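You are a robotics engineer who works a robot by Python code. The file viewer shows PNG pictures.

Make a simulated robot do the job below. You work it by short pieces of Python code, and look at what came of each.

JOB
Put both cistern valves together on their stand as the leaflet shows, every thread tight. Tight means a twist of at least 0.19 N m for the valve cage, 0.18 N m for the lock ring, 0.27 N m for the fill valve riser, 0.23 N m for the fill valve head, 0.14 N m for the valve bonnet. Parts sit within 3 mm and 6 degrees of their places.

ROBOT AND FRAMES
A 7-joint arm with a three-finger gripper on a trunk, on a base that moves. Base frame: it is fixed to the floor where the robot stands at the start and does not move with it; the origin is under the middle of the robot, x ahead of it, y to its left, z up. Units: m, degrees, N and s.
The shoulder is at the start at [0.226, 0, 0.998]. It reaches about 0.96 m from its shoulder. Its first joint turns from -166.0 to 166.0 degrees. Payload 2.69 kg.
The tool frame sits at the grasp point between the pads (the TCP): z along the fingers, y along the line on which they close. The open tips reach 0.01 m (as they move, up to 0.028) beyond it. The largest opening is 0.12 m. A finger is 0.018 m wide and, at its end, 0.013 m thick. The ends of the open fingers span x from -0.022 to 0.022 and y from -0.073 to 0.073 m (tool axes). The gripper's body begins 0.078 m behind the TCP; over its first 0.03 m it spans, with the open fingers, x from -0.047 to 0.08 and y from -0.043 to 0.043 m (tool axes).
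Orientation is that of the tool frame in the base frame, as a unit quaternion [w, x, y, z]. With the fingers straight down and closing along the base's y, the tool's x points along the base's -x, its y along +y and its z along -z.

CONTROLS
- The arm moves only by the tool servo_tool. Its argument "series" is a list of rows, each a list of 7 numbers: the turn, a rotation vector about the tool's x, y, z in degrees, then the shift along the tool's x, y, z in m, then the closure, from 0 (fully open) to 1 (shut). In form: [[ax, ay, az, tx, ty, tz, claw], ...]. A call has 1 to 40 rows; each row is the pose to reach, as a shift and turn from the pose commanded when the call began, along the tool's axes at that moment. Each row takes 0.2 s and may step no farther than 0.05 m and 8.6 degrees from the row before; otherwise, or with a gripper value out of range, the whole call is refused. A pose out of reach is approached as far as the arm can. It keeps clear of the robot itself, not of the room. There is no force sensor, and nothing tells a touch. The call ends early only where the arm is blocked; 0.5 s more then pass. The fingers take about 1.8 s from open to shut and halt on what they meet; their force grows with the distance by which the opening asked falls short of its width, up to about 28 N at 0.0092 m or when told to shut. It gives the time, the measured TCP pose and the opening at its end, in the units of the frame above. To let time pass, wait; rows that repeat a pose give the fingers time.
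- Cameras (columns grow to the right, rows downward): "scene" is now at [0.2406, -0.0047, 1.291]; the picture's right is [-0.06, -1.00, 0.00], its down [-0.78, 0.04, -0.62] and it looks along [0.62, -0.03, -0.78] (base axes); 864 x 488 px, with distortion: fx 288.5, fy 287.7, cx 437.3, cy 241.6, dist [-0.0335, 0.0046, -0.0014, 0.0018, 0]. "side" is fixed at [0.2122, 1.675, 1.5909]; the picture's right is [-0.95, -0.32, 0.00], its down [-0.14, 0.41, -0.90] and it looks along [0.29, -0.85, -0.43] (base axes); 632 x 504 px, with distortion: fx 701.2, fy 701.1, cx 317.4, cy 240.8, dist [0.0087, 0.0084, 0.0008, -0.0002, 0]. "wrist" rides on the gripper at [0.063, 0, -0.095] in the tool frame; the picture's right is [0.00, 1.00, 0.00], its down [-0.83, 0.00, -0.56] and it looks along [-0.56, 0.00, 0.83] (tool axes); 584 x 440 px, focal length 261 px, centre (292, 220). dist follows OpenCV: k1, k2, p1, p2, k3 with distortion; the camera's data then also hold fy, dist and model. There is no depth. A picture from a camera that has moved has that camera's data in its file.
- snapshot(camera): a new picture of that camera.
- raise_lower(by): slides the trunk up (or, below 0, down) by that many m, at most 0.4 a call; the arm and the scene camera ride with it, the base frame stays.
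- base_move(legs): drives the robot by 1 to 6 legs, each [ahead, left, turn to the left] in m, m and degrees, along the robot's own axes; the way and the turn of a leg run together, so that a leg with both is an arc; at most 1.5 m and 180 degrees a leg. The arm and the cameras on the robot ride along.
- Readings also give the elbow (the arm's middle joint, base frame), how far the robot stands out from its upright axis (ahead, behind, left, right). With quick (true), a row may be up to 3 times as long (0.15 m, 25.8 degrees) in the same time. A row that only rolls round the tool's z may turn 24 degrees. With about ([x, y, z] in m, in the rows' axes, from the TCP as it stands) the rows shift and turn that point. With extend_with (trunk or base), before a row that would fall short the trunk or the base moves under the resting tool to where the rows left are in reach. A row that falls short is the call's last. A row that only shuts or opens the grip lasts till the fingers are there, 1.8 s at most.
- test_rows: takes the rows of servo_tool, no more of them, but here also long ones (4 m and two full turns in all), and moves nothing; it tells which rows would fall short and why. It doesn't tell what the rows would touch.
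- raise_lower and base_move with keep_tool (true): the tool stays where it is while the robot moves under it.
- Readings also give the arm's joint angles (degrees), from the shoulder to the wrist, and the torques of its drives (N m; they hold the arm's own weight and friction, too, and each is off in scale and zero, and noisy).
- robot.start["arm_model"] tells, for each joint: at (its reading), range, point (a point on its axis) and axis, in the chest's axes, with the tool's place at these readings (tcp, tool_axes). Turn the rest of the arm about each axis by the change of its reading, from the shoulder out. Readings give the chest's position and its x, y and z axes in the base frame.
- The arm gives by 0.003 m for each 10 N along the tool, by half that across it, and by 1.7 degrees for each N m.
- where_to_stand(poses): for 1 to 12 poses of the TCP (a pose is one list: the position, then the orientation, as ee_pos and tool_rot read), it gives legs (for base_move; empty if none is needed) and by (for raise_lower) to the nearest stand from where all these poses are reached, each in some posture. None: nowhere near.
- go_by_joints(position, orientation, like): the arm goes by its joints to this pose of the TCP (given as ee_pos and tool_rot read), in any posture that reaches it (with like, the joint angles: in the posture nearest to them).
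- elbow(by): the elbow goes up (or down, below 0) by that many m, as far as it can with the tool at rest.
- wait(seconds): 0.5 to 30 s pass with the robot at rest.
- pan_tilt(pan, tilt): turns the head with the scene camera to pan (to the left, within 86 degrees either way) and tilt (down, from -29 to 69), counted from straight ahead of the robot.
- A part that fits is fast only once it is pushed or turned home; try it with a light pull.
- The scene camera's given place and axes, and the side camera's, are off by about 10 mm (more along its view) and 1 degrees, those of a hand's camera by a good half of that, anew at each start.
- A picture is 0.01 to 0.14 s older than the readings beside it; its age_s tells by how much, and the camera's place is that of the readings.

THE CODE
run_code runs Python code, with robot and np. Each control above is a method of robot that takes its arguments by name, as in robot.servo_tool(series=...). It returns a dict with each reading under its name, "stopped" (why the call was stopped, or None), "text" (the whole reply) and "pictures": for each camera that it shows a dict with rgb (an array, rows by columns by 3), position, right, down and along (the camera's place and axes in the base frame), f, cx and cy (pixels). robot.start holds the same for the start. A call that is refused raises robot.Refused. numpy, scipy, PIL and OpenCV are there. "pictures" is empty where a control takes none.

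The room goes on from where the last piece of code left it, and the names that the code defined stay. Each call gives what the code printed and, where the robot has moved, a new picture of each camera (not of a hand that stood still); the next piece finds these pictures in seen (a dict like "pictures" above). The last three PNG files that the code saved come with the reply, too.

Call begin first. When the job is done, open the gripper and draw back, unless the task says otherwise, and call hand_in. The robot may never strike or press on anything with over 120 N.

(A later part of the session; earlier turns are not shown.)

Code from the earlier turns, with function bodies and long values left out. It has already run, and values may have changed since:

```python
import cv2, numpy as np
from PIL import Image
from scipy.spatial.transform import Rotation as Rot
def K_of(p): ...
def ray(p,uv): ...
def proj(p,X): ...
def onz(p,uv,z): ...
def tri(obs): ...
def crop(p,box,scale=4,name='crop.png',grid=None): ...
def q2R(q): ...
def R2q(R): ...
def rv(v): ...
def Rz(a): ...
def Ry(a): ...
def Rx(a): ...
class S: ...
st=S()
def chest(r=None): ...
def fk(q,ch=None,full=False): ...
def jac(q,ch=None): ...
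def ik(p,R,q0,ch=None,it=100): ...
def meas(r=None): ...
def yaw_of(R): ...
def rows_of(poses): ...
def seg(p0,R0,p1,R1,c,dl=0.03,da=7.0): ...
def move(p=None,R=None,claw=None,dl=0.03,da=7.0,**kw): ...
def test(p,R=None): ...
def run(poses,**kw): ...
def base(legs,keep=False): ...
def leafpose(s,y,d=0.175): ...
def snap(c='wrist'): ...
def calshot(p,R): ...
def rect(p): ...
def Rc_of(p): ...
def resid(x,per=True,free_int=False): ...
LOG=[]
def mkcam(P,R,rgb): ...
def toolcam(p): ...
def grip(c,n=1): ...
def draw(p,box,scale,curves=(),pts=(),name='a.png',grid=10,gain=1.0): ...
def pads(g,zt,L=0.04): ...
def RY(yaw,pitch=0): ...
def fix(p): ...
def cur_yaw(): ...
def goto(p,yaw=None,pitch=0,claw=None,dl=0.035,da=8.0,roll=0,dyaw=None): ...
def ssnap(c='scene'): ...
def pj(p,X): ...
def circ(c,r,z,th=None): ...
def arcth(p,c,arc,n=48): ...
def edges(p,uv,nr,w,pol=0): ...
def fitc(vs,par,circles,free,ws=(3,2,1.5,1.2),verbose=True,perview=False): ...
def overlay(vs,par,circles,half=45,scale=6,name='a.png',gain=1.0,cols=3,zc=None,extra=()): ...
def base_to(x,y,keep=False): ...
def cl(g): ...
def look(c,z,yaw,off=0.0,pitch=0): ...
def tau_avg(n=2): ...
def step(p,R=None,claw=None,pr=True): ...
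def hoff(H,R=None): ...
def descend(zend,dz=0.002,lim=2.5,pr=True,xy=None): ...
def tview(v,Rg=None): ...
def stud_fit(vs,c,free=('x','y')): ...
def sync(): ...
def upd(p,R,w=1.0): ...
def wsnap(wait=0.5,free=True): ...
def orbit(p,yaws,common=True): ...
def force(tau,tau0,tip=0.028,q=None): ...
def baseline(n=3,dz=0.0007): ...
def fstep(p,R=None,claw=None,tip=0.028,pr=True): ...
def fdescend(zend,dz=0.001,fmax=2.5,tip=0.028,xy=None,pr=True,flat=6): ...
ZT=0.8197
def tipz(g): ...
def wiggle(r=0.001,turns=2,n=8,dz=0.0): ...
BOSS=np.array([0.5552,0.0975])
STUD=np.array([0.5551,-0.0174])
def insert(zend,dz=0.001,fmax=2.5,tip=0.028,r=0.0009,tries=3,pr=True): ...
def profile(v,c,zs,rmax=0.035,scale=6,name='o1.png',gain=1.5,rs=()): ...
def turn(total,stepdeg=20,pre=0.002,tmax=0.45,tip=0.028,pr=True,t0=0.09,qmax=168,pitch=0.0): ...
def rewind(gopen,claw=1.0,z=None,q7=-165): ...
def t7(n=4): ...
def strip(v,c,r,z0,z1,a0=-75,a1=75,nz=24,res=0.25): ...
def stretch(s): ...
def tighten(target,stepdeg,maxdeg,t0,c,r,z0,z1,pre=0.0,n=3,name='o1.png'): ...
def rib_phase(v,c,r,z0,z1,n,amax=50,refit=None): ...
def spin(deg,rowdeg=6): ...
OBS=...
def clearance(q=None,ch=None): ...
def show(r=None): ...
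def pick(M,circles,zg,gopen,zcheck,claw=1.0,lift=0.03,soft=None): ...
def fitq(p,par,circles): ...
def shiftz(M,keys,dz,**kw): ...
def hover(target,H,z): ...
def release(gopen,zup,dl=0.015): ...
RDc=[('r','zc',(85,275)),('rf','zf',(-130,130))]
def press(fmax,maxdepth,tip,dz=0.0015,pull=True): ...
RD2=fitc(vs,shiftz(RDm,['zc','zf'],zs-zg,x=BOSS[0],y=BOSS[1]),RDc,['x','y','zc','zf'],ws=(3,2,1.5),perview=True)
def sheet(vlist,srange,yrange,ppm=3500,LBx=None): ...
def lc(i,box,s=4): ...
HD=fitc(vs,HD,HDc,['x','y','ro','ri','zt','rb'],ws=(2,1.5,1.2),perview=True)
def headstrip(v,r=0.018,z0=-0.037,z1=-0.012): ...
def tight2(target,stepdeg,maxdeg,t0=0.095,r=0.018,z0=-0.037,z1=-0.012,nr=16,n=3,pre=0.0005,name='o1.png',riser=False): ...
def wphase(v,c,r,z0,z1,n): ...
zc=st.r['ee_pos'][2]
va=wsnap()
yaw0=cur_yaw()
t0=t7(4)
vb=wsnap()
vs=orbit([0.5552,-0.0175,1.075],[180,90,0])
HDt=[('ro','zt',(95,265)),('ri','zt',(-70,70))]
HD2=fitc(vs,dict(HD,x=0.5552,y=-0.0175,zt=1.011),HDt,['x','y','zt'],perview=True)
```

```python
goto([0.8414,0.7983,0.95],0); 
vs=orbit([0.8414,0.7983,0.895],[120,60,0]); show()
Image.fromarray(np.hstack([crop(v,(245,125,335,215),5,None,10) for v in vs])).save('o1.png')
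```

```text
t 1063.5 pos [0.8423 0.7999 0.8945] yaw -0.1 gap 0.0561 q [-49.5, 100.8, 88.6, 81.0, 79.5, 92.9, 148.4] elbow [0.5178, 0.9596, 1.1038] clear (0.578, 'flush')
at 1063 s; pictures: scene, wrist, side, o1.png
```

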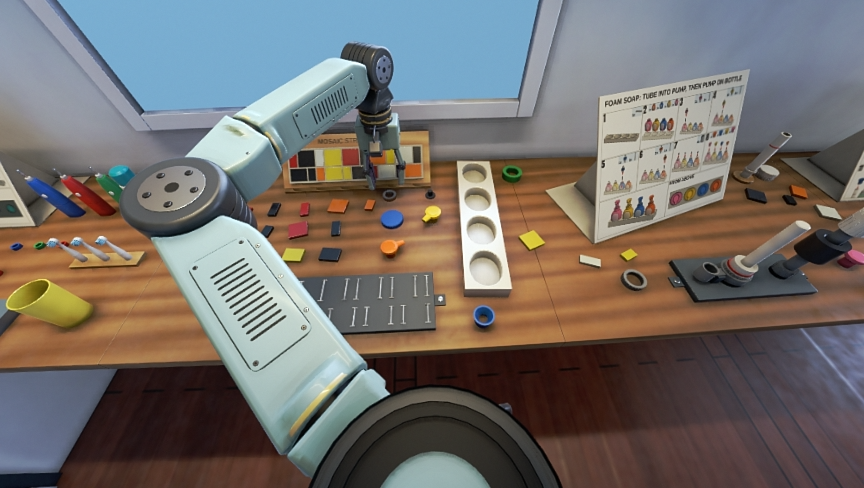

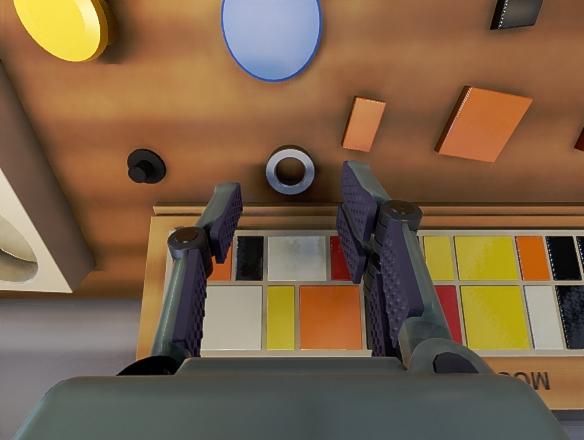

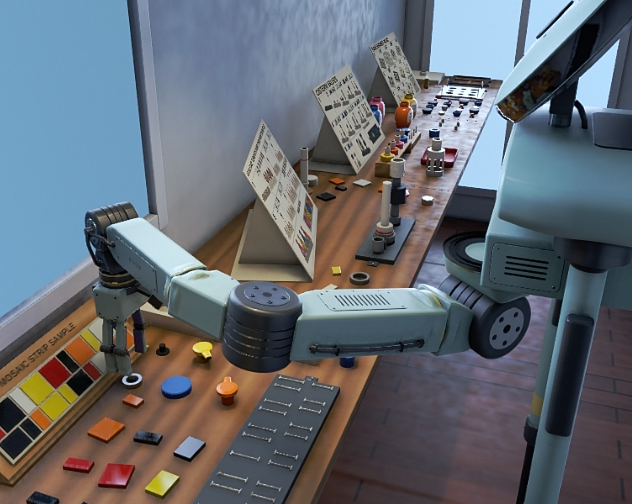

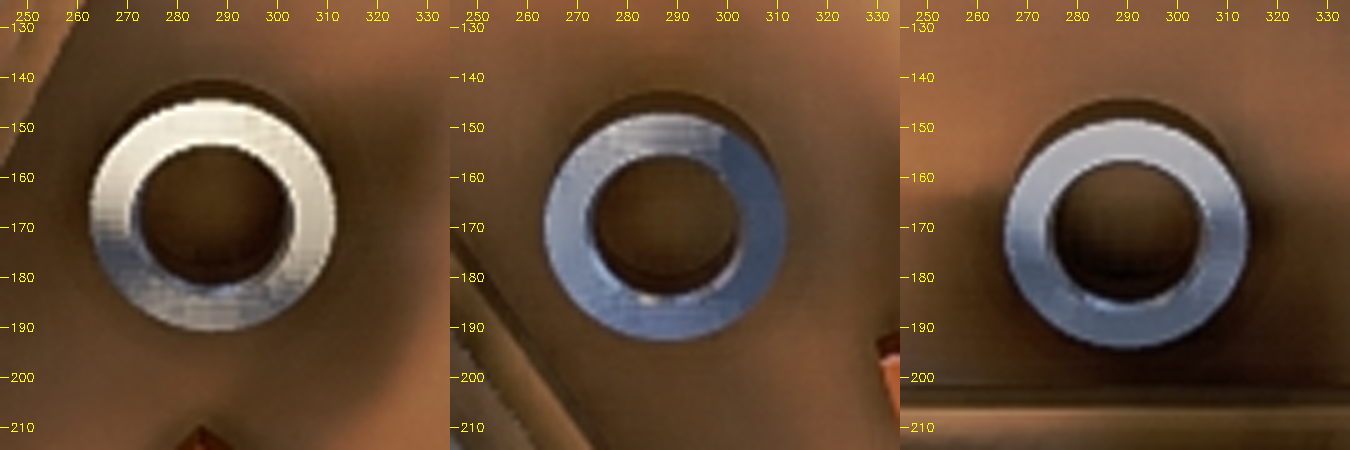

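```python
X,e=tri([(vs[0],(287,167.5)),(vs[1],(287.5,169.7)),(vs[2],(289.9,171))]);print(X,e)
WT=dict(x=X[0],y=X[1],ro=0.017,ri=0.0112,zt=X[2])
WTc=[('ro','zt','all'),('ri','zt',(-60,60))]
WT=fitc(vs,WT,WTc,['x','y','ro','ri','zt'],ws=(2,1.5,1.2),perview=True)
overlay(vs,WT,WTc+[('ro',ZT,(-60,60))],half=45,scale=5,name='o1.png',gain=1.5); None
```

```text
[0.8435 0.7989 0.8248] [array([ 0.3, -0.3]), array([0. , 0.2]), array([0.2, 0.1])]
{'x': 0.8434, 'y': 0.7989, 'ro': 0.0173, 'ri': 0.0113, 'zt': 0.8274} n 204 med px 0.09 [[0.1, 0.2, 0.0], [-0.0, -0.0, -0.4], [-0.1, -0.2, 0.2]]
at 1063 s; pictures: o1.png
```

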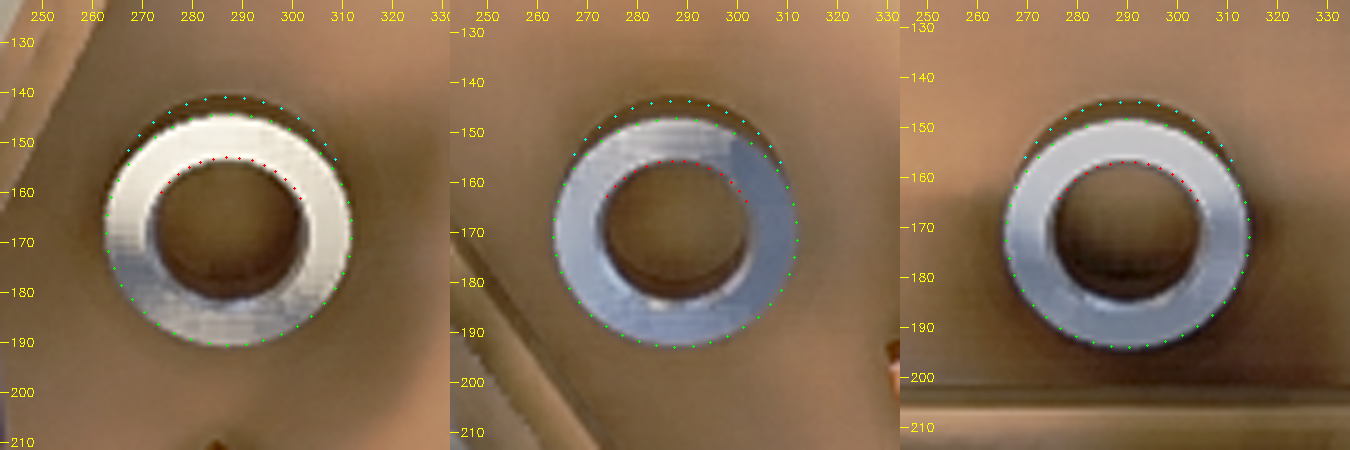

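```python
v=vs[2]
print('stand edge',onz(v,(290,202),ZT),onz(v,(290,206),ZT+0.008),'tile',onz(v,(343,149),ZT+0.005),onz(v,(368,152),ZT+0.005))
zg=ZT+0.0015+tipz(0.035)
zg,v,vg=pick(WT,WTc,zg,0.047,0.872,soft=0.033)
LS=zg-ZT; va=wsnap(); print('LS',LS)
Hc=[('ro','zt',(-65,65)),('ro','zt',(140,220)),('ri','zt',(-60,60))]
H=dict(WT,x=0,y=0,zt=WT['zt']-zg,zb=-LS)
Hg=fitc([tview(vg)],H,Hc,['x','y'],ws=(3,2,1.5))
H=fitc([tview(va)],H,Hc,['x','y'],ws=(3,2,1.5))
Image.fromarray(np.hstack([overlay([tview(x)],H,Hc,half=60,scale=5,name=None) for x in (vg,va)])).save('o1.png'); show()
```

```text
stand edge [0.8719 0.7989 0.8197] [0.8709 0.7989 0.8277] tile [0.8273 0.8352 0.8247] [0.8294 0.8528 0.8247]
check offset mm [ 0.4 -0.1] edge score 1.00 gap 0.0467
at grip height: part - tcp mm [ 0.2 -0.2] edge score 1.00
gripped at z 0.8518 gap 0.0328
LS 0.03213009856404914
{'x': 0.0012, 'y': 0.0005, 'ro': 0.0173, 'ri': 0.0113, 'zt': np.float64(-0.0245), 'zb': np.float64(-0.0321)} n 46 med px 0.30 
{'x': 0.0012, 'y': 0.0005, 'ro': 0.0173, 'ri': 0.0113, 'zt': np.float64(-0.0245), 'zb': np.float64(-0.0321)} n 45 med px 0.17 
t 1070.2 pos [0.8435 0.8005 0.8795] yaw -0.2 gap 0.0328 q [-49.3, 99.8, 89.6, 81.1, 80.5, 91.9, 148.3] elbow [0.5207, 0.9603, 1.0975] clear (0.578, 'flush')
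at 1070 s; pictures: scene, wrist, side, o1.png
```

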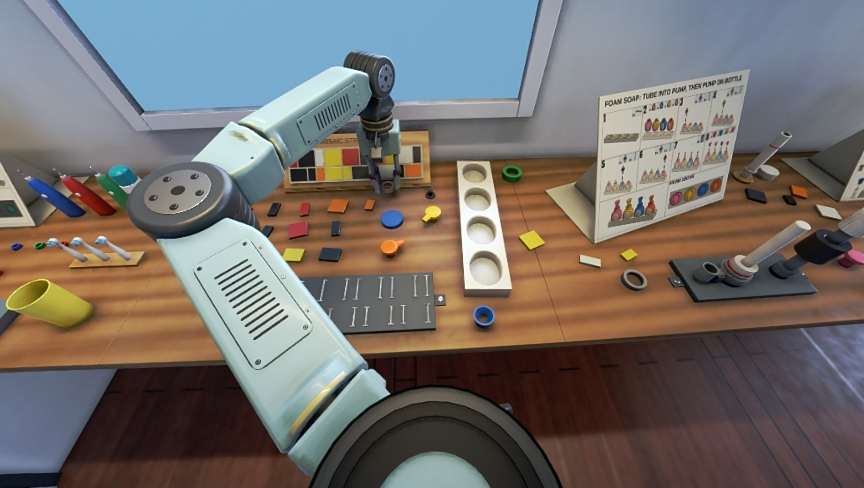

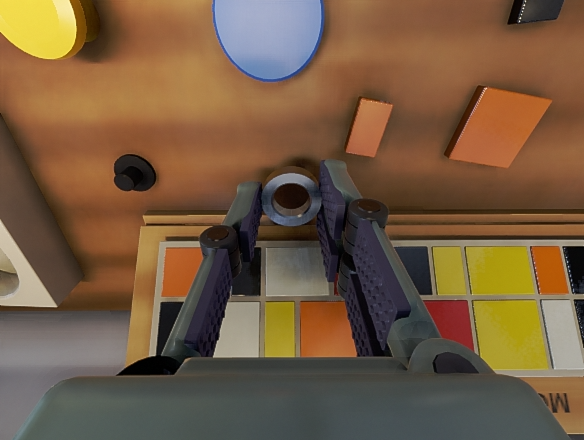

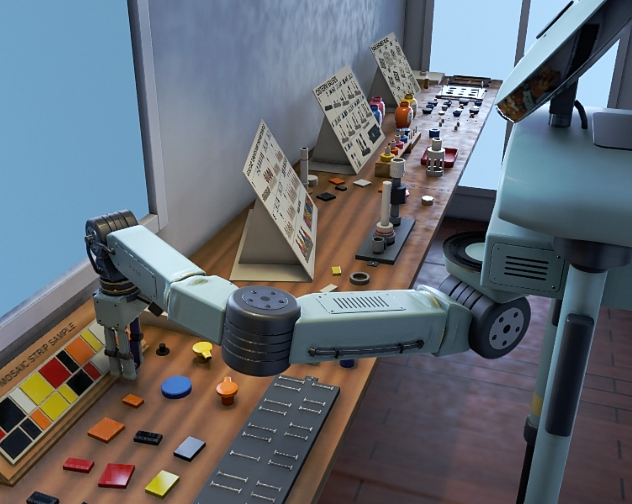

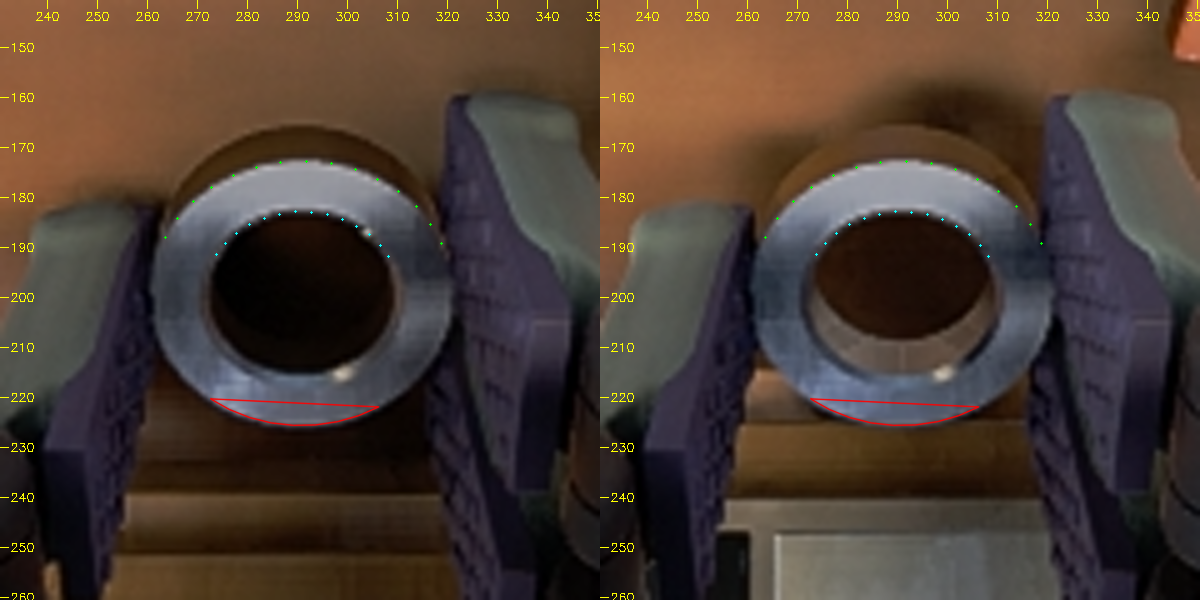

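```python
Hc2=[('ro','zt',(-80,80)),('ro','zt',(110,250)),('ri','zt',(-60,60)),('ro',lambda P:P['zt']-0.008,(-60,60))]
H=fitc([tview(va),tview(vg)],H,Hc2,['x','y','zt'],ws=(1.5,1.2))
goto([0.82,0.80,1.0],0); goto([0.555,0.80,1.085],0); show()
base_to(0.02,-0.06); show()
print(RD2,RDc)
v1=look(BOSS,1.06,0,off=0.04); show()
B1=fitc([v1],dict(RD2,x=BOSS[0],y=BOSS[1]),RDc,['x','y'])
v2=look(BOSS,1.05,45,off=0.036); show()
B2=fitc([v2],B1,RDc,['x','y'])
B3=fitc([v1,v2],B1,RDc,['x','y','zt'],perview=True)
Image.fromarray(np.hstack([overlay([v1],B1,RDc,half=45,scale=6,name=None),overlay([v2],B2,RDc,half=45,scale=6,name=None)])).save('o1.png')
```

```text
{'x': 0.0003, 'y': 0.0005, 'ro': 0.0173, 'ri': 0.0113, 'zt': -0.0228, 'zb': np.float64(-0.0321)} n 139 med px 0.17 
t 1073.4 pos [0.5555 0.7993 1.0858] yaw 0.3 gap 0.0328 q [-85.3, 111.7, 51.9, 120.8, 50.2, 107.7, 130.3] elbow [0.3163, 1.0383, 1.1886] clear (0.58, 'flush')
base [0.0169, -0.0696, -0.2] None
t 1079.7 pos [0.5388 0.0115 1.0857] yaw 0.0 gap 0.0328 q [-85.3, 111.8, 51.9, 120.8, 50.1, 107.7, 130.2] elbow [0.2996, 0.2501, 1.1901] clear (0.199, 'fill')
{'x': 0.5547140770810828, 'y': 0.09775014748772415, 'r': 0.010110226656652926, 'zc': 0.9903352819501609, 'rf': 0.020216273003240758, 'zf': 0.8776508679412082} [('r', 'zc', (85, 275)), ('rf', 'zf', (-130, 130))]
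t 1081.5 pos [0.5952 0.0973 1.0611] yaw 0.0 gap 0.0328 q [-86.7, 109.5, 61.9, 110.8, 60.6, 107.2, 146.2] elbow [0.2978, 0.2603, 1.174] clear (0.2, 'fill')
{'x': 0.5549, 'y': 0.0975, 'r': 0.0101, 'zc': 0.9903, 'rf': 0.0202, 'zf': 0.8777} n 60 med px 0.10 
t 1083.5 pos [0.5809 0.1239 1.0488] yaw 44.9 gap 0.0328 q [-93.5, 112.1, 64.7, 112.0, 59.0, 102.7, 107.7] elbow [0.2595, 0.2585, 1.1874] clear (0.207, 'fill')
{'x': 0.5551, 'y': 0.0971, 'r': 0.0101, 'zc': 0.9903, 'rf': 0.0202, 'zf': 0.8777} n 56 med px 0.17 
Traceback (most recent call last):
  File "code112", line 10, in <module>
    B3=fitc([v1,v2],B1,RDc,['x','y','zt'],perview=True)
  File "code20", line 54, in fitc
    x0=np.r_[[par[k] for k in free],np.zeros(3*len(vs) if perview else 0)]
              ~~~^^^
KeyError: 'zt'
at 1083 s; pictures: scene, wrist, side
```

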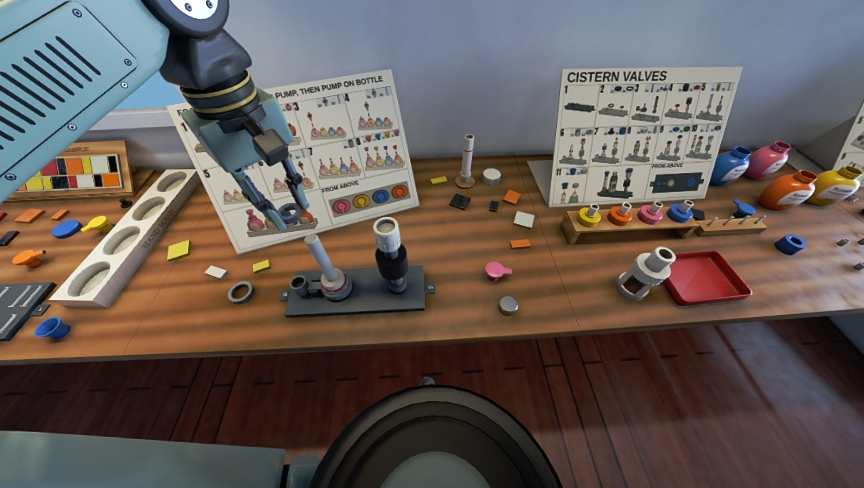

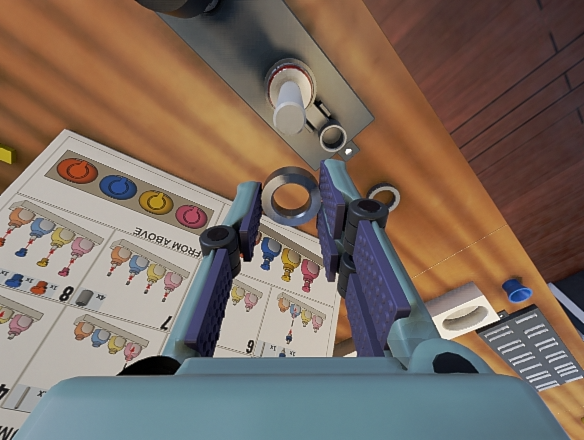

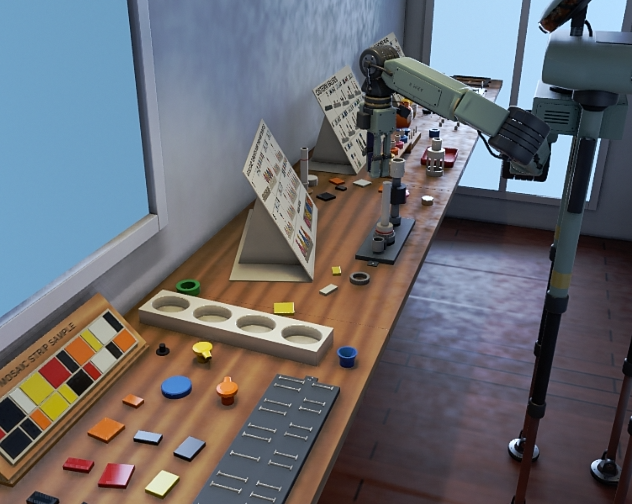

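```python
RT=[('r','zc',(85,275))]
for v in (v1,v2): fitc([v],B2,RT,['x','y'])
LS=0.031
c=np.array([0.5550,0.0973])
goto(st.p,0)
v3=hover(c,H,0.9915+LS+0.004)
Bh=fitc([v3],dict(B2,x=c[0],y=c[1]),RDc,['x','y'],ws=(1.5,1.2))
Image.fromarray(np.hstack([overlay([v2],B2,RDc,half=50,scale=6,name=None),draw(v3,(240,130,340,230),6,[circ(c,0.0101,0.9903),circ(c,0.0202,0.8777)],name=None)])).save('o1.png')
```

```text
{'x': 0.555, 'y': 0.0975, 'r': 0.0101, 'zc': 0.9903, 'rf': 0.0202, 'zf': 0.8777} n 25 med px 0.11 
{'x': 0.5544, 'y': 0.0961, 'r': 0.0101, 'zc': 0.9903, 'rf': 0.0202, 'zf': 0.8777} n 23 med px 0.24 
hover: held at [0.5556 0.0981] target [0.555  0.0973]
{'x': 0.5545, 'y': 0.097, 'r': 0.0101, 'zc': 0.9903, 'rf': 0.0202, 'zf': 0.8777} n 54 med px 0.28
at 1088 s; pictures: scene, wrist, side, o1.png
```

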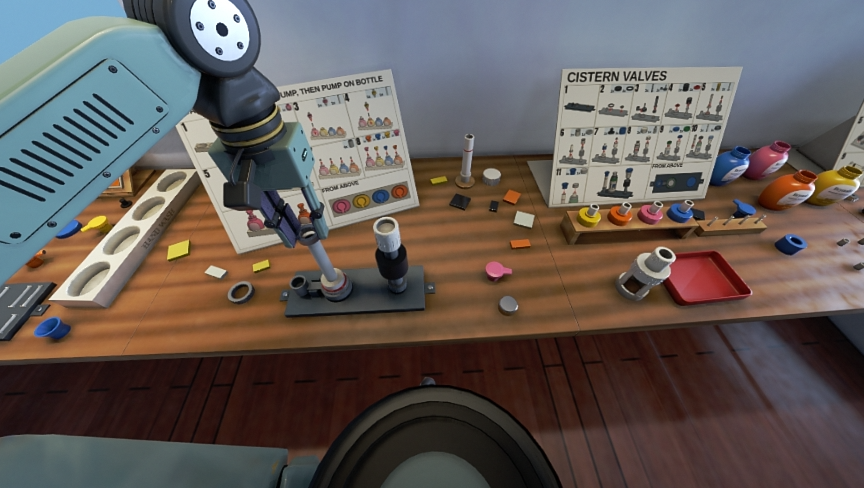

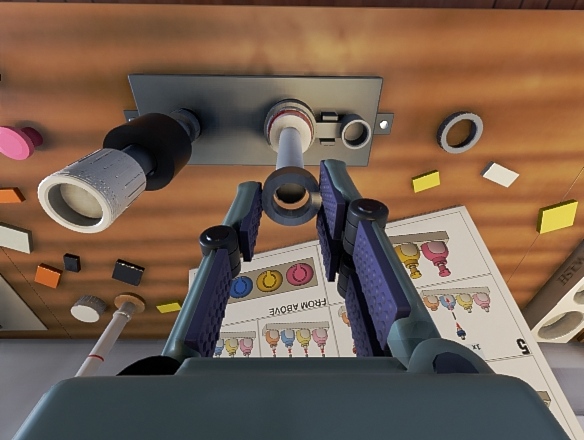

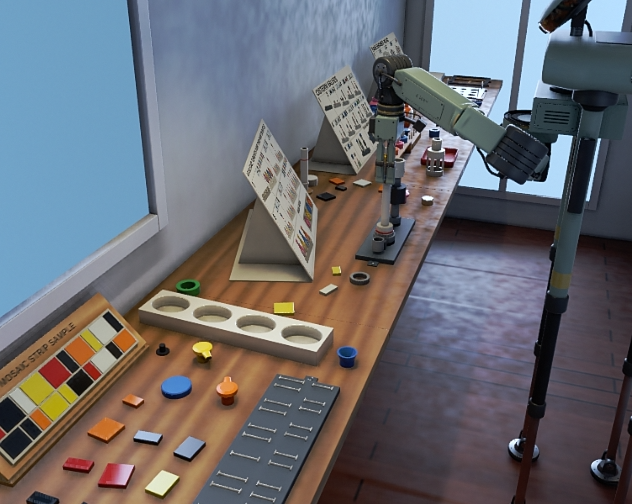

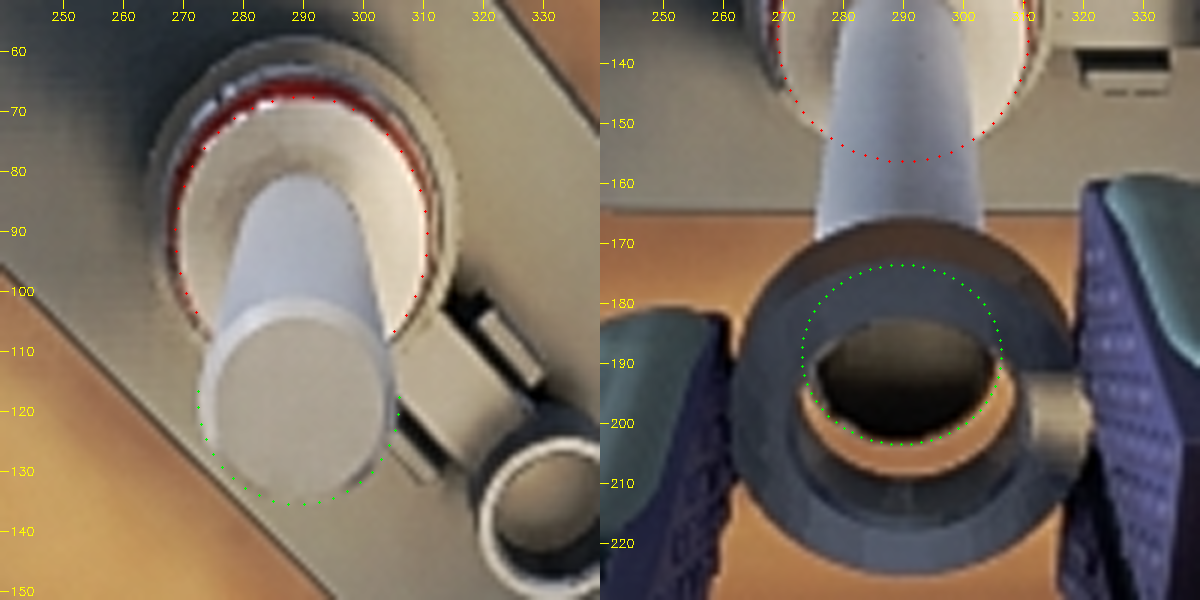

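```python
move(st.p+[-0.0006,-0.0007,0]); baseline()
ok=insert(0.9915+LS-0.012,dz=0.001,fmax=2.2,tip=LS,tries=2); print(ok)
v=wsnap(0,False); overlay([tview(v)],H,Hc,half=60,scale=5,name='o1.png'); None
```

```text
cmd [0.5544 0.0964 1.0256] z 1.0271 d [0.  0.5 1.5] F [ 0.   0.1 -0.9] rot [-0.3 -0.   0.1] gap 0.0328 t7 0.09
cmd [0.5544 0.0964 1.0246] z 1.0250 d [-0.4  0.5  0.4] F [-0.3  0.1  0.3] rot [-0.3 -0.   0.1] gap 0.0328 t7 0.11
cmd [0.5544 0.0964 1.0236] z 1.0242 d [0.3 1.1 0.6] F [-0.2  0.1 -0.2] rot [-0.3 -0.   0.1] gap 0.0328 t7 0.08
cmd [0.5544 0.0964 1.0226] z 1.0218 d [-0.1  0.5 -0.8] F [-0.2  0.2  0.1] rot [-0.3 -0.   0.1] gap 0.0328 t7 0.09
cmd [0.5544 0.0964 1.0216] z 1.0217 d [1.5 1.  0.1] F [ 0.6  0.2 -0.5] rot [-0.2 -0.   0.1] gap 0.0328 t7 0.13
cmd [0.5544 0.0964 1.0206] z 1.0200 d [ 0.3 -0.1 -0.6] F [-0.3 -0.   0.3] rot [-0.3 -0.   0.1] gap 0.0328 t7 0.09
cmd [0.5544 0.0964 1.0196] z 1.0195 d [-0.7 -0.4 -0.1] F [-0.   0.1  0.1] rot [-0.3 -0.   0.1] gap 0.0328 t7 0.07
cmd [0.5544 0.0964 1.0186] z 1.0184 d [ 0.1  0.9 -0.2] F [-0.2  0.1 -0.1] rot [-0.3 -0.   0.1] gap 0.0328 t7 0.07
cmd [0.5544 0.0964 1.0176] z 1.0169 d [ 0.6 -0.6 -0.7] F [-0.3  0.1  0.1] rot [-0.3 -0.   0.1] gap 0.0328 t7 0.05
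cmd [0.5544 0.0964 1.0166] z 1.0162 d [ 0.8 -0.1 -0.4] F [-0.1  0.1  0.2] rot [-0.3 -0.   0.1] gap 0.0328 t7 0.07
cmd [0.5544 0.0964 1.0156] z 1.0146 d [-0.2  0.3 -1. ] F [-0.  0.  0.] rot [-0.3 -0.   0.1] gap 0.0328 t7 0.06
cmd [0.5544 0.0964 1.0146] z 1.0140 d [ 0.4 -0.8 -0.6] F [-0.2  0.1  0.4] rot [-0.3 -0.   0.1] gap 0.0328 t7 0.06
cmd [0.5544 0.0964 1.0136] z 1.0141 d [ 0.4 -0.8  0.5] F [ 0.3  0.1 -0.8] rot [-0.3 -0.   0.1] gap 0.0328 t7 0.08
cmd [0.5544 0.0964 1.0126] z 1.0118 d [ 0.7  0.8 -0.8] F [-0.3  0.2 -0.3] rot [-0.3 -0.   0.1] gap 0.0328 t7 0.08
cmd [0.5544 0.0964 1.0116] z 1.0105 d [ 0.4 -0.3 -1.1] F [-0.1  0.1 -0.7] rot [-0.3 -0.   0.1] gap 0.0328 t7 0.07
cmd [0.5544 0.0964 1.0106] z 1.0105 d [ 0.4 -0.3 -0.1] F [ 0.4  0.2 -1. ] rot [-0.3 -0.   0.1] gap 0.0328 t7 0.11
cmd [0.5544 0.0964 1.0105] z 1.0106 d [ 0.4 -0.3  0.1] F [ 0.2  0.1 -0.4] rot [-0.3 -0.   0.1] gap 0.0328 t7 0.12
True
at 1098 s; pictures: scene, wrist, side, o1.png
```

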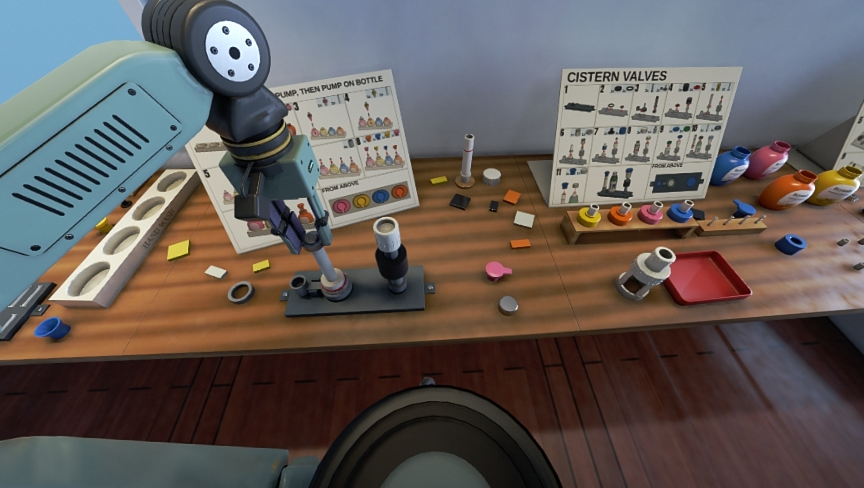

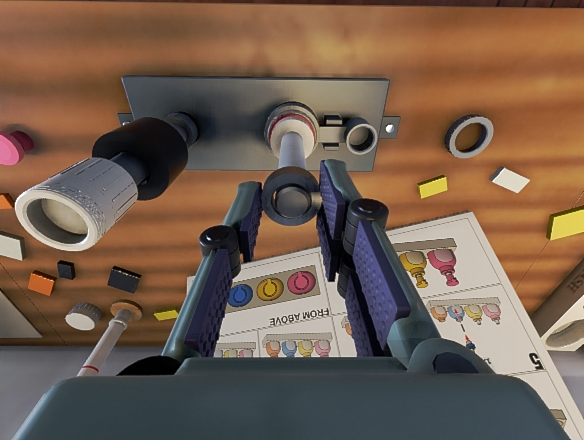

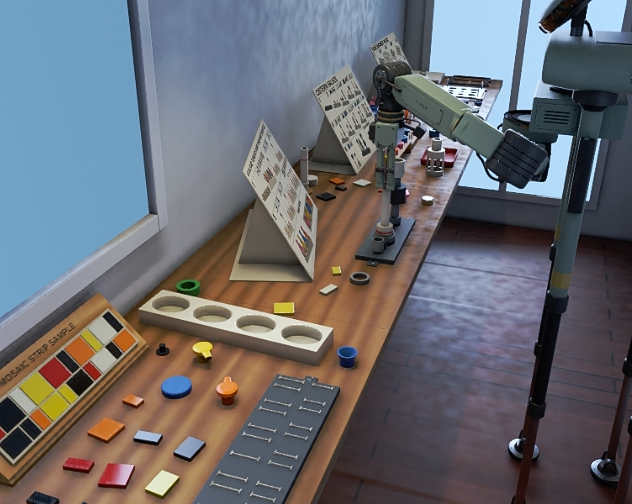

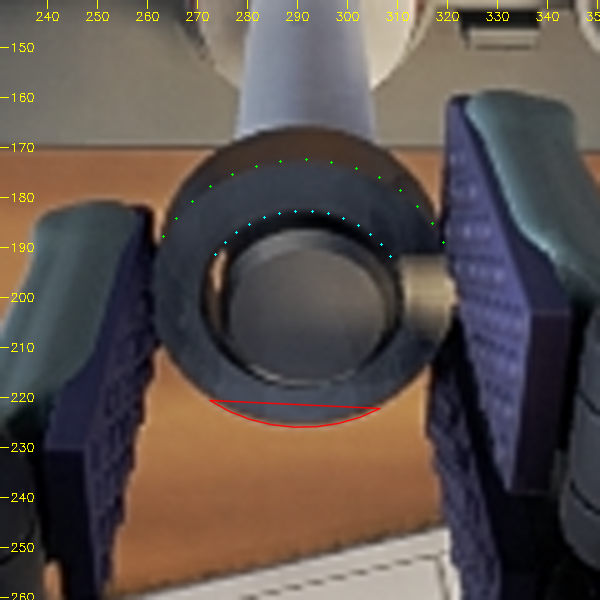

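```python
move(st.p+[0.0002,0.0004,0])
ok=fdescend(0.922,dz=0.008,fmax=4,tip=LS); print(ok); show()
if ok:
    grip(cl(0.05)); v=wsnap(); crop(v,(220,110,360,330),4,'o1.png',10)
```

```text
cmd [0.5546 0.0968 1.0025] z 1.0020 d [ 0.3  0.5 -0.5] F [-0.2 -0.3  0.5] rot [-0.3 -0.   0.1] gap 0.0328 t7 0.11
cmd [0.5546 0.0968 0.9945] z 0.9924 d [ 0.3 -0.2 -2.1] F [-0.1  0.  -1.3] rot [-0.3 -0.   0.1] gap 0.0328 t7 0.11
cmd [0.5546 0.0968 0.9865] z 0.9866 d [0.5 0.8 0.1] F [ 0.   0.  -0.6] rot [-0.3 -0.   0.1] gap 0.0328 t7 0.07
cmd [0.5546 0.0968 0.9785] z 0.9783 d [ 0.  -0.7 -0.2] F [ 0.5  0.4 -1.5] rot [-0.3 -0.   0.1] gap 0.0328 t7 0.11
cmd [0.5546 0.0968 0.9705] z 0.9689 d [-0.8  0.3 -1.6] F [-0.2  0.3 -0.4] rot [-0.3 -0.   0.1] gap 0.0328 t7 0.05
cmd [0.5546 0.0968 0.9625] z 0.9612 d [-0.1 -0.8 -1.3] F [ 0.   0.2 -1.2] rot [-0.3 -0.   0.1] gap 0.0328 t7 0.1
cmd [0.5546 0.0968 0.9545] z 0.9550 d [0.3 0.8 0.5] F [-0.2  0.3 -1.1] rot [-0.3 -0.   0.1] gap 0.0328 t7 0.07
cmd [0.5546 0.0968 0.9465] z 0.9464 d [ 1.  -0.5 -0.1] F [ 0.1  0.4 -1.8] rot [-0.3 -0.   0.1] gap 0.0328 t7 0.11
cmd [0.5546 0.0968 0.9385] z 0.9381 d [ 0.2 -0.6 -0.4] F [ 0.6  0.5 -1.3] rot [-0.2 -0.   0.1] gap 0.0328 t7 0.11
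cmd [0.5546 0.0968 0.9305] z 0.9300 d [ 0.6 -1.3 -0.5] F [ 0.1  0.2 -1.4] rot [-0.3 -0.   0.1] gap 0.0328 t7 0.11
cmd [0.5546 0.0968 0.9225] z 0.9214 d [ 1.2  1.4 -1.1] F [ 0.1  0.3 -1.7] rot [-0.3 -0.   0.1] gap 0.0328 t7 0.06
cmd [0.5546 0.0968 0.922 ] z 0.9217 d [ 1.3  1.2 -0.3] F [ 0.5  0.3 -2.4] rot [-0.3 -0.   0.1] gap 0.0328 t7 0.09
True
t 1107.3 pos [0.5559 0.098  0.9217] yaw 0.2 gap 0.0328 q [-94.5, 97.9, 73.2, 129.0, 72.9, 97.6, 142.6] elbow [0.2517, 0.2858, 1.0962] clear (0.103, 'flush')
at 1109 s; pictures: scene, wrist, side, o1.png
```

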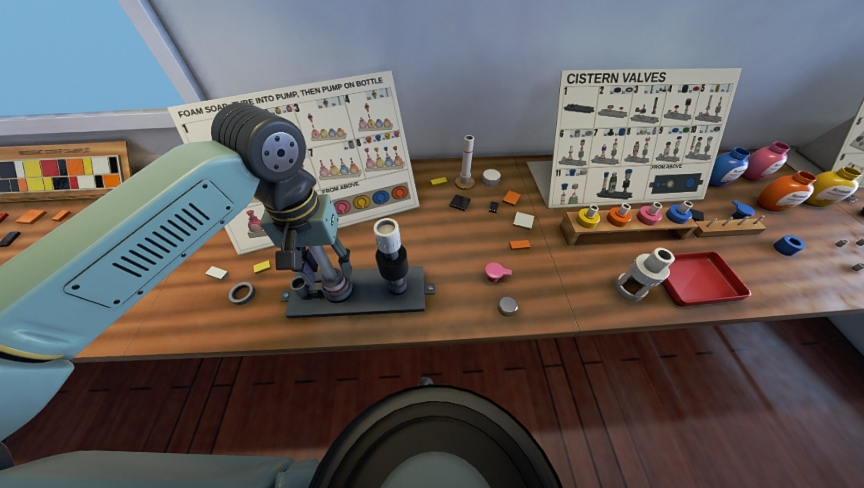

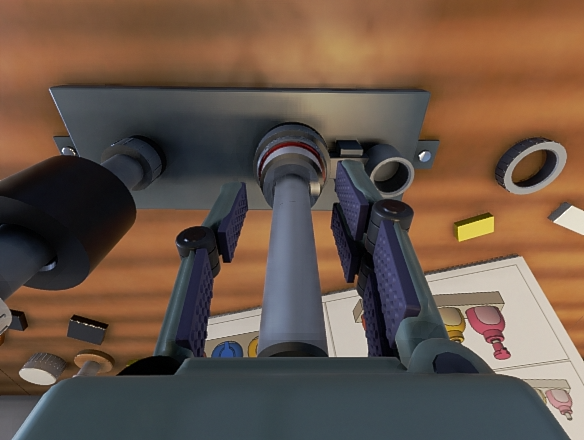

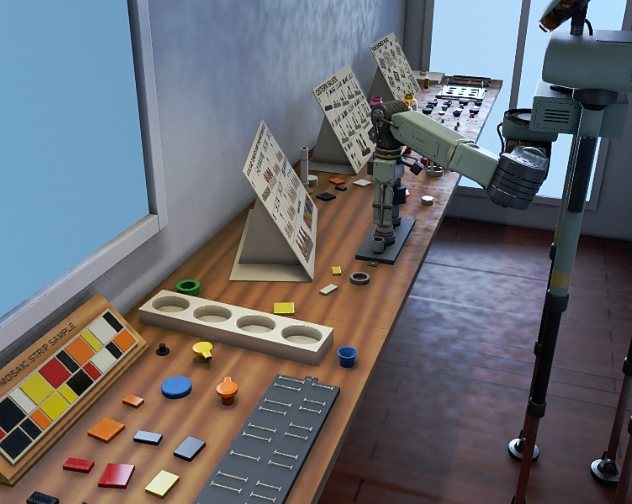

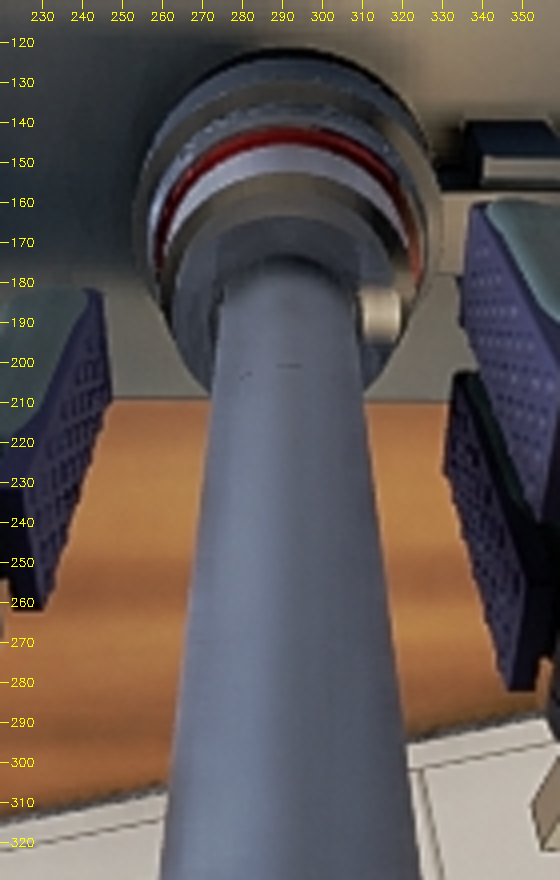

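```python
cb=(0.555,0.0975)
draw(v,(240,110,340,220),6,[circ(cb,0.0173,0.8857,arcth(v,cb,(-100,100),40)),circ(cb,0.0202,0.8777,arcth(v,cb,(-100,100),40))],name='o1.png',gain=1.4)
move([st.p[0],st.p[1],1.0],dl=0.012); move([st.p[0],st.p[1],1.085]); 
goto([0.555,0.0975,1.085],0,claw=cl(0.036))
base_to(0.04,0.66); show()
goto([0.78,0.70,1.02],0); goto([0.841,0.695,0.95],0)
vs=orbit([0.841,0.695,0.895],[100,50,0]); show()
Image.fromarray(np.hstack([crop(v,(255,135,325,205),6,None,10) for v in vs])).save('o2.png')
```

```text
base [0.0402, 0.6559, 0.2] None
t 1118.0 pos [0.5738 0.8256 1.0852] yaw 0.2 gap 0.036 q [-91.8, 110.3, 56.0, 113.7, 55.9, 109.9, 145.8] elbow [0.2818, 0.9856, 1.1784] clear (0.525, 'flush')
t 1129.5 pos [0.8396 0.6938 0.8925] yaw -0.1 gap 0.036 q [-46.2, 102.9, 90.7, 83.6, 77.1, 90.8, 143.0] elbow [0.5334, 0.8826, 1.1168] clear (0.525, 'flush')
at 1130 s; pictures: scene, wrist, side, o1.png, o2.png
```

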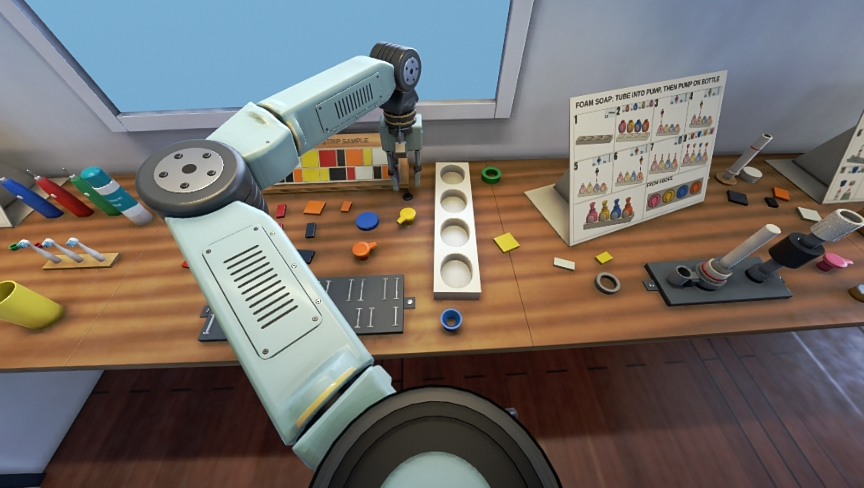

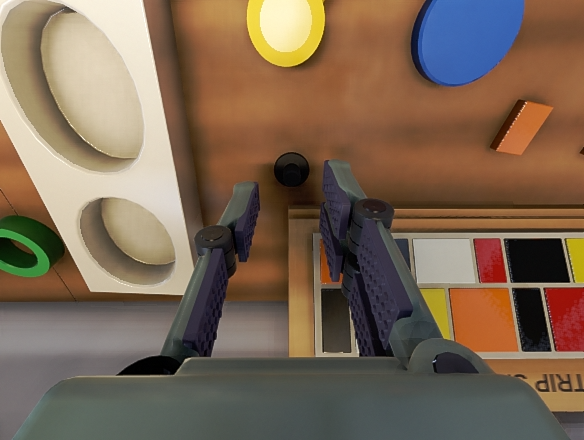

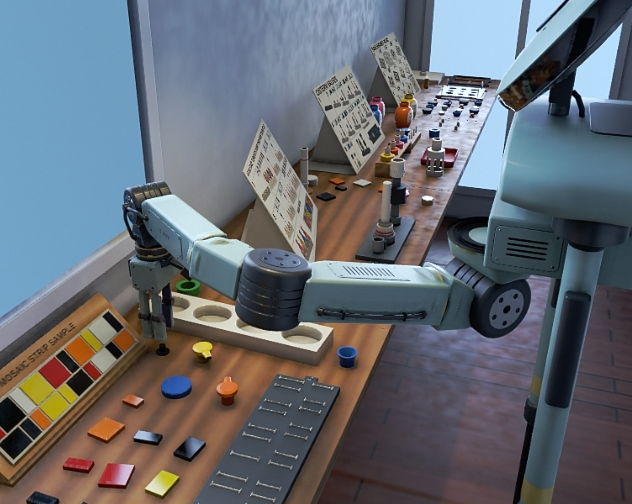

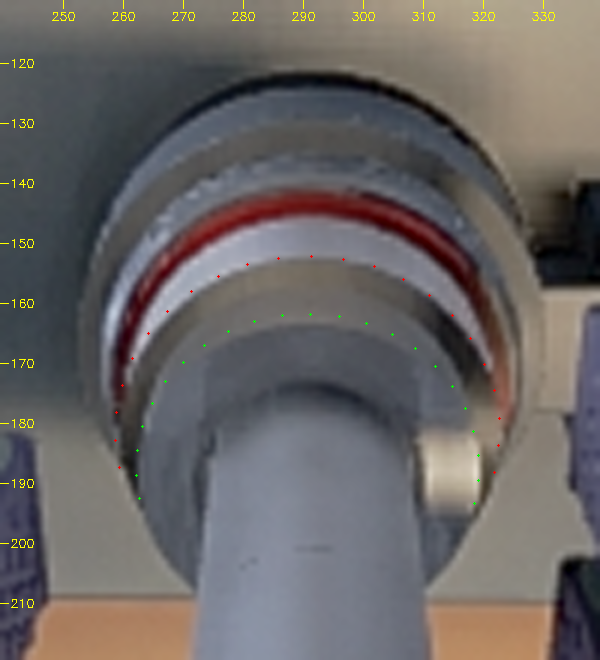

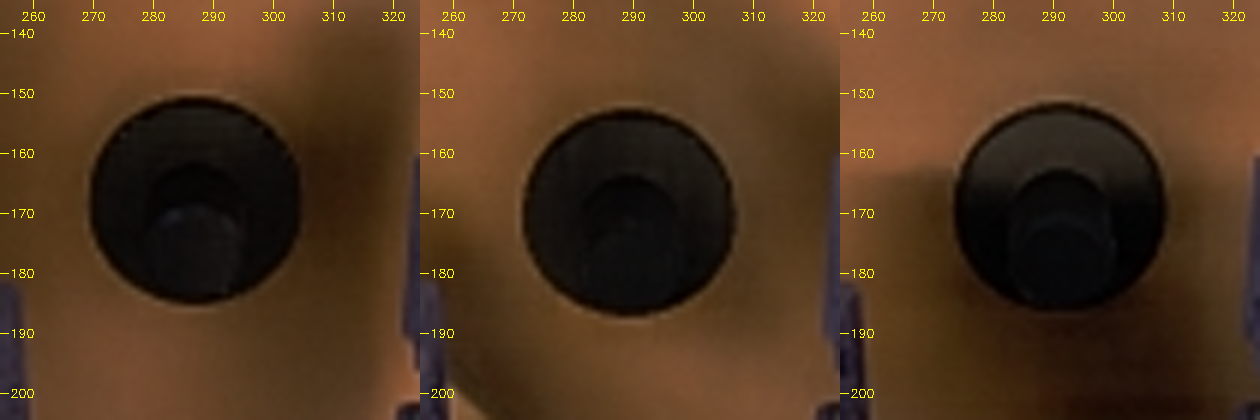

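```python
X,e=tri([(vs[0],(287,167.8)),(vs[1],(289.3,169.8)),(vs[2],(291.2,168.9))]);print(X,e)
DP=dict(x=X[0],y=X[1],r=0.0123,zd=ZT+0.003,rk=0.0058,zk=ZT+0.017)
DPc=[('r',ZT+0.0003,(-80,80)),('r','zd',(100,150)),('r','zd',(210,260))]
DP=fitc(vs,DP,DPc,['x','y','r'],ws=(2,1.5,1.2),perview=True)
g=[dict(v,rgb=np.clip(255*(v['rgb']/80.)**0.8,0,255).astype(np.uint8)) for v in vs]
DPk=[('rk','zk','all'),('rk','zd',(-70,70))]
DP=fitc(g,DP,DPk,['rk','zk'],ws=(2,1.5,1.2))
overlay(g,DP,DPc+DPk,half=30,scale=7,name='o1.png'); None
```

```text
[0.8417 0.6944 0.8212] [array([0.2, 0.1]), array([-0.2, -0.3]), array([0.3, 0.2])]
{'x': 0.8419, 'y': 0.6948, 'r': 0.0128, 'zd': 0.8227, 'rk': 0.0058, 'zk': 0.8367} n 117 med px 0.06 [[-0.2, 0.0, -0.1], [0.1, 0.3, 0.1], [0.1, -0.7, 0.1]]
{'x': 0.8419, 'y': 0.6948, 'r': 0.0128, 'zd': 0.8227, 'rk': 0.006, 'zk': 0.8371} n 176 med px 0.35
at 1130 s; pictures: o1.png
```

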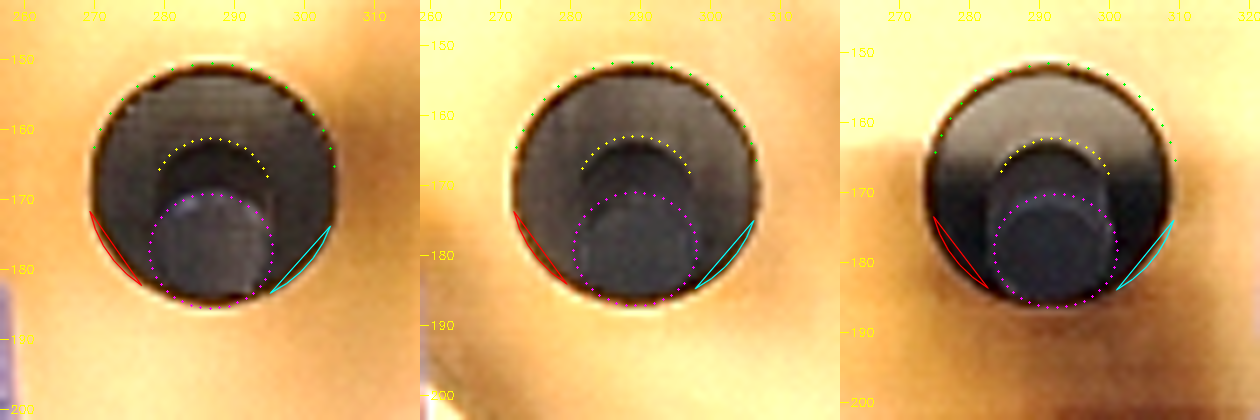

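```python
DP['r']=0.0127
zg=0.8302+tipz(0.012)
zg,v,vg=pick(DP,DPc,zg,0.030,0.874,soft=0.010)
zg=0.5*zg+0.5*(0.8302+tipz(0.012))
LS=zg-ZT; va=wsnap(); print('LS',LS)
H=dict(DP,x=0,y=0,zd=DP['zd']-zg,zb=-LS+0.0003,zk=DP['zk']-zg)
Hc=[('r','zb',(-50,50)),('r','zd',(150,210))]
Hg=fitc([tview(vg)],H,Hc,['x','y'],ws=(3,2,1.5))
H=fitc([tview(va)],H,Hc,['x','y'],ws=(3,2,1.5))
Image.fromarray(np.hstack([overlay([tview(x)],H,Hc+[('rk','zk','all')],half=45,scale=6,name=None,gain=1.8) for x in (vg,va)])).save('o1.png'); show()
# depth of the head's recess, from an earlier view with the head in hand
vh=[x for x in LOG if 878<x['t']<880][-1]; tv_=tview(vh)
for d in (0.007,0.008,0.009,0.010,0.011,0.012): print(d,pj(tv_,np.array([[0.0003+0.013,-0.0004,0.0023-d]])))
```

```text
check offset mm [-0.5 -0.4] edge score 1.00 gap 0.0302
at grip height: part - tcp mm [-0.   0.6] edge score 1.00
gripped at z 0.8592 gap 0.0099
LS 0.03923978174070564
{'x': -0.0006, 'y': 0.0005, 'r': 0.0127, 'zd': np.float64(-0.0362), 'rk': 0.006, 'zk': np.float64(-0.0219), 'zb': np.float64(-0.0389)} n 20 med px 0.17 
{'x': -0.0006, 'y': 0.0005, 'r': 0.0127, 'zd': np.float64(-0.0362), 'rk': 0.006, 'zk': np.float64(-0.0219), 'zb': np.float64(-0.0389)} n 20 med px 0.23 
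t 1136.8 pos [0.8415 0.6978 0.8892] yaw -0.2 gap 0.0099 q [-46.3, 102.6, 90.9, 83.5, 77.5, 90.5, 143.2] elbow [0.5286, 0.8834, 1.1163] clear (0.525, 'flush')
0.007 [[289.2867 238.8451]]
0.008 [[289.2869 237.7068]]
0.009 [[289.2872 236.5819]]
0.01 [[289.2875 235.4702]]
0.011 [[289.2877 234.3713]]
0.012 [[289.288  233.2852]]
at 1137 s; pictures: scene, wrist, side, o1.png
```

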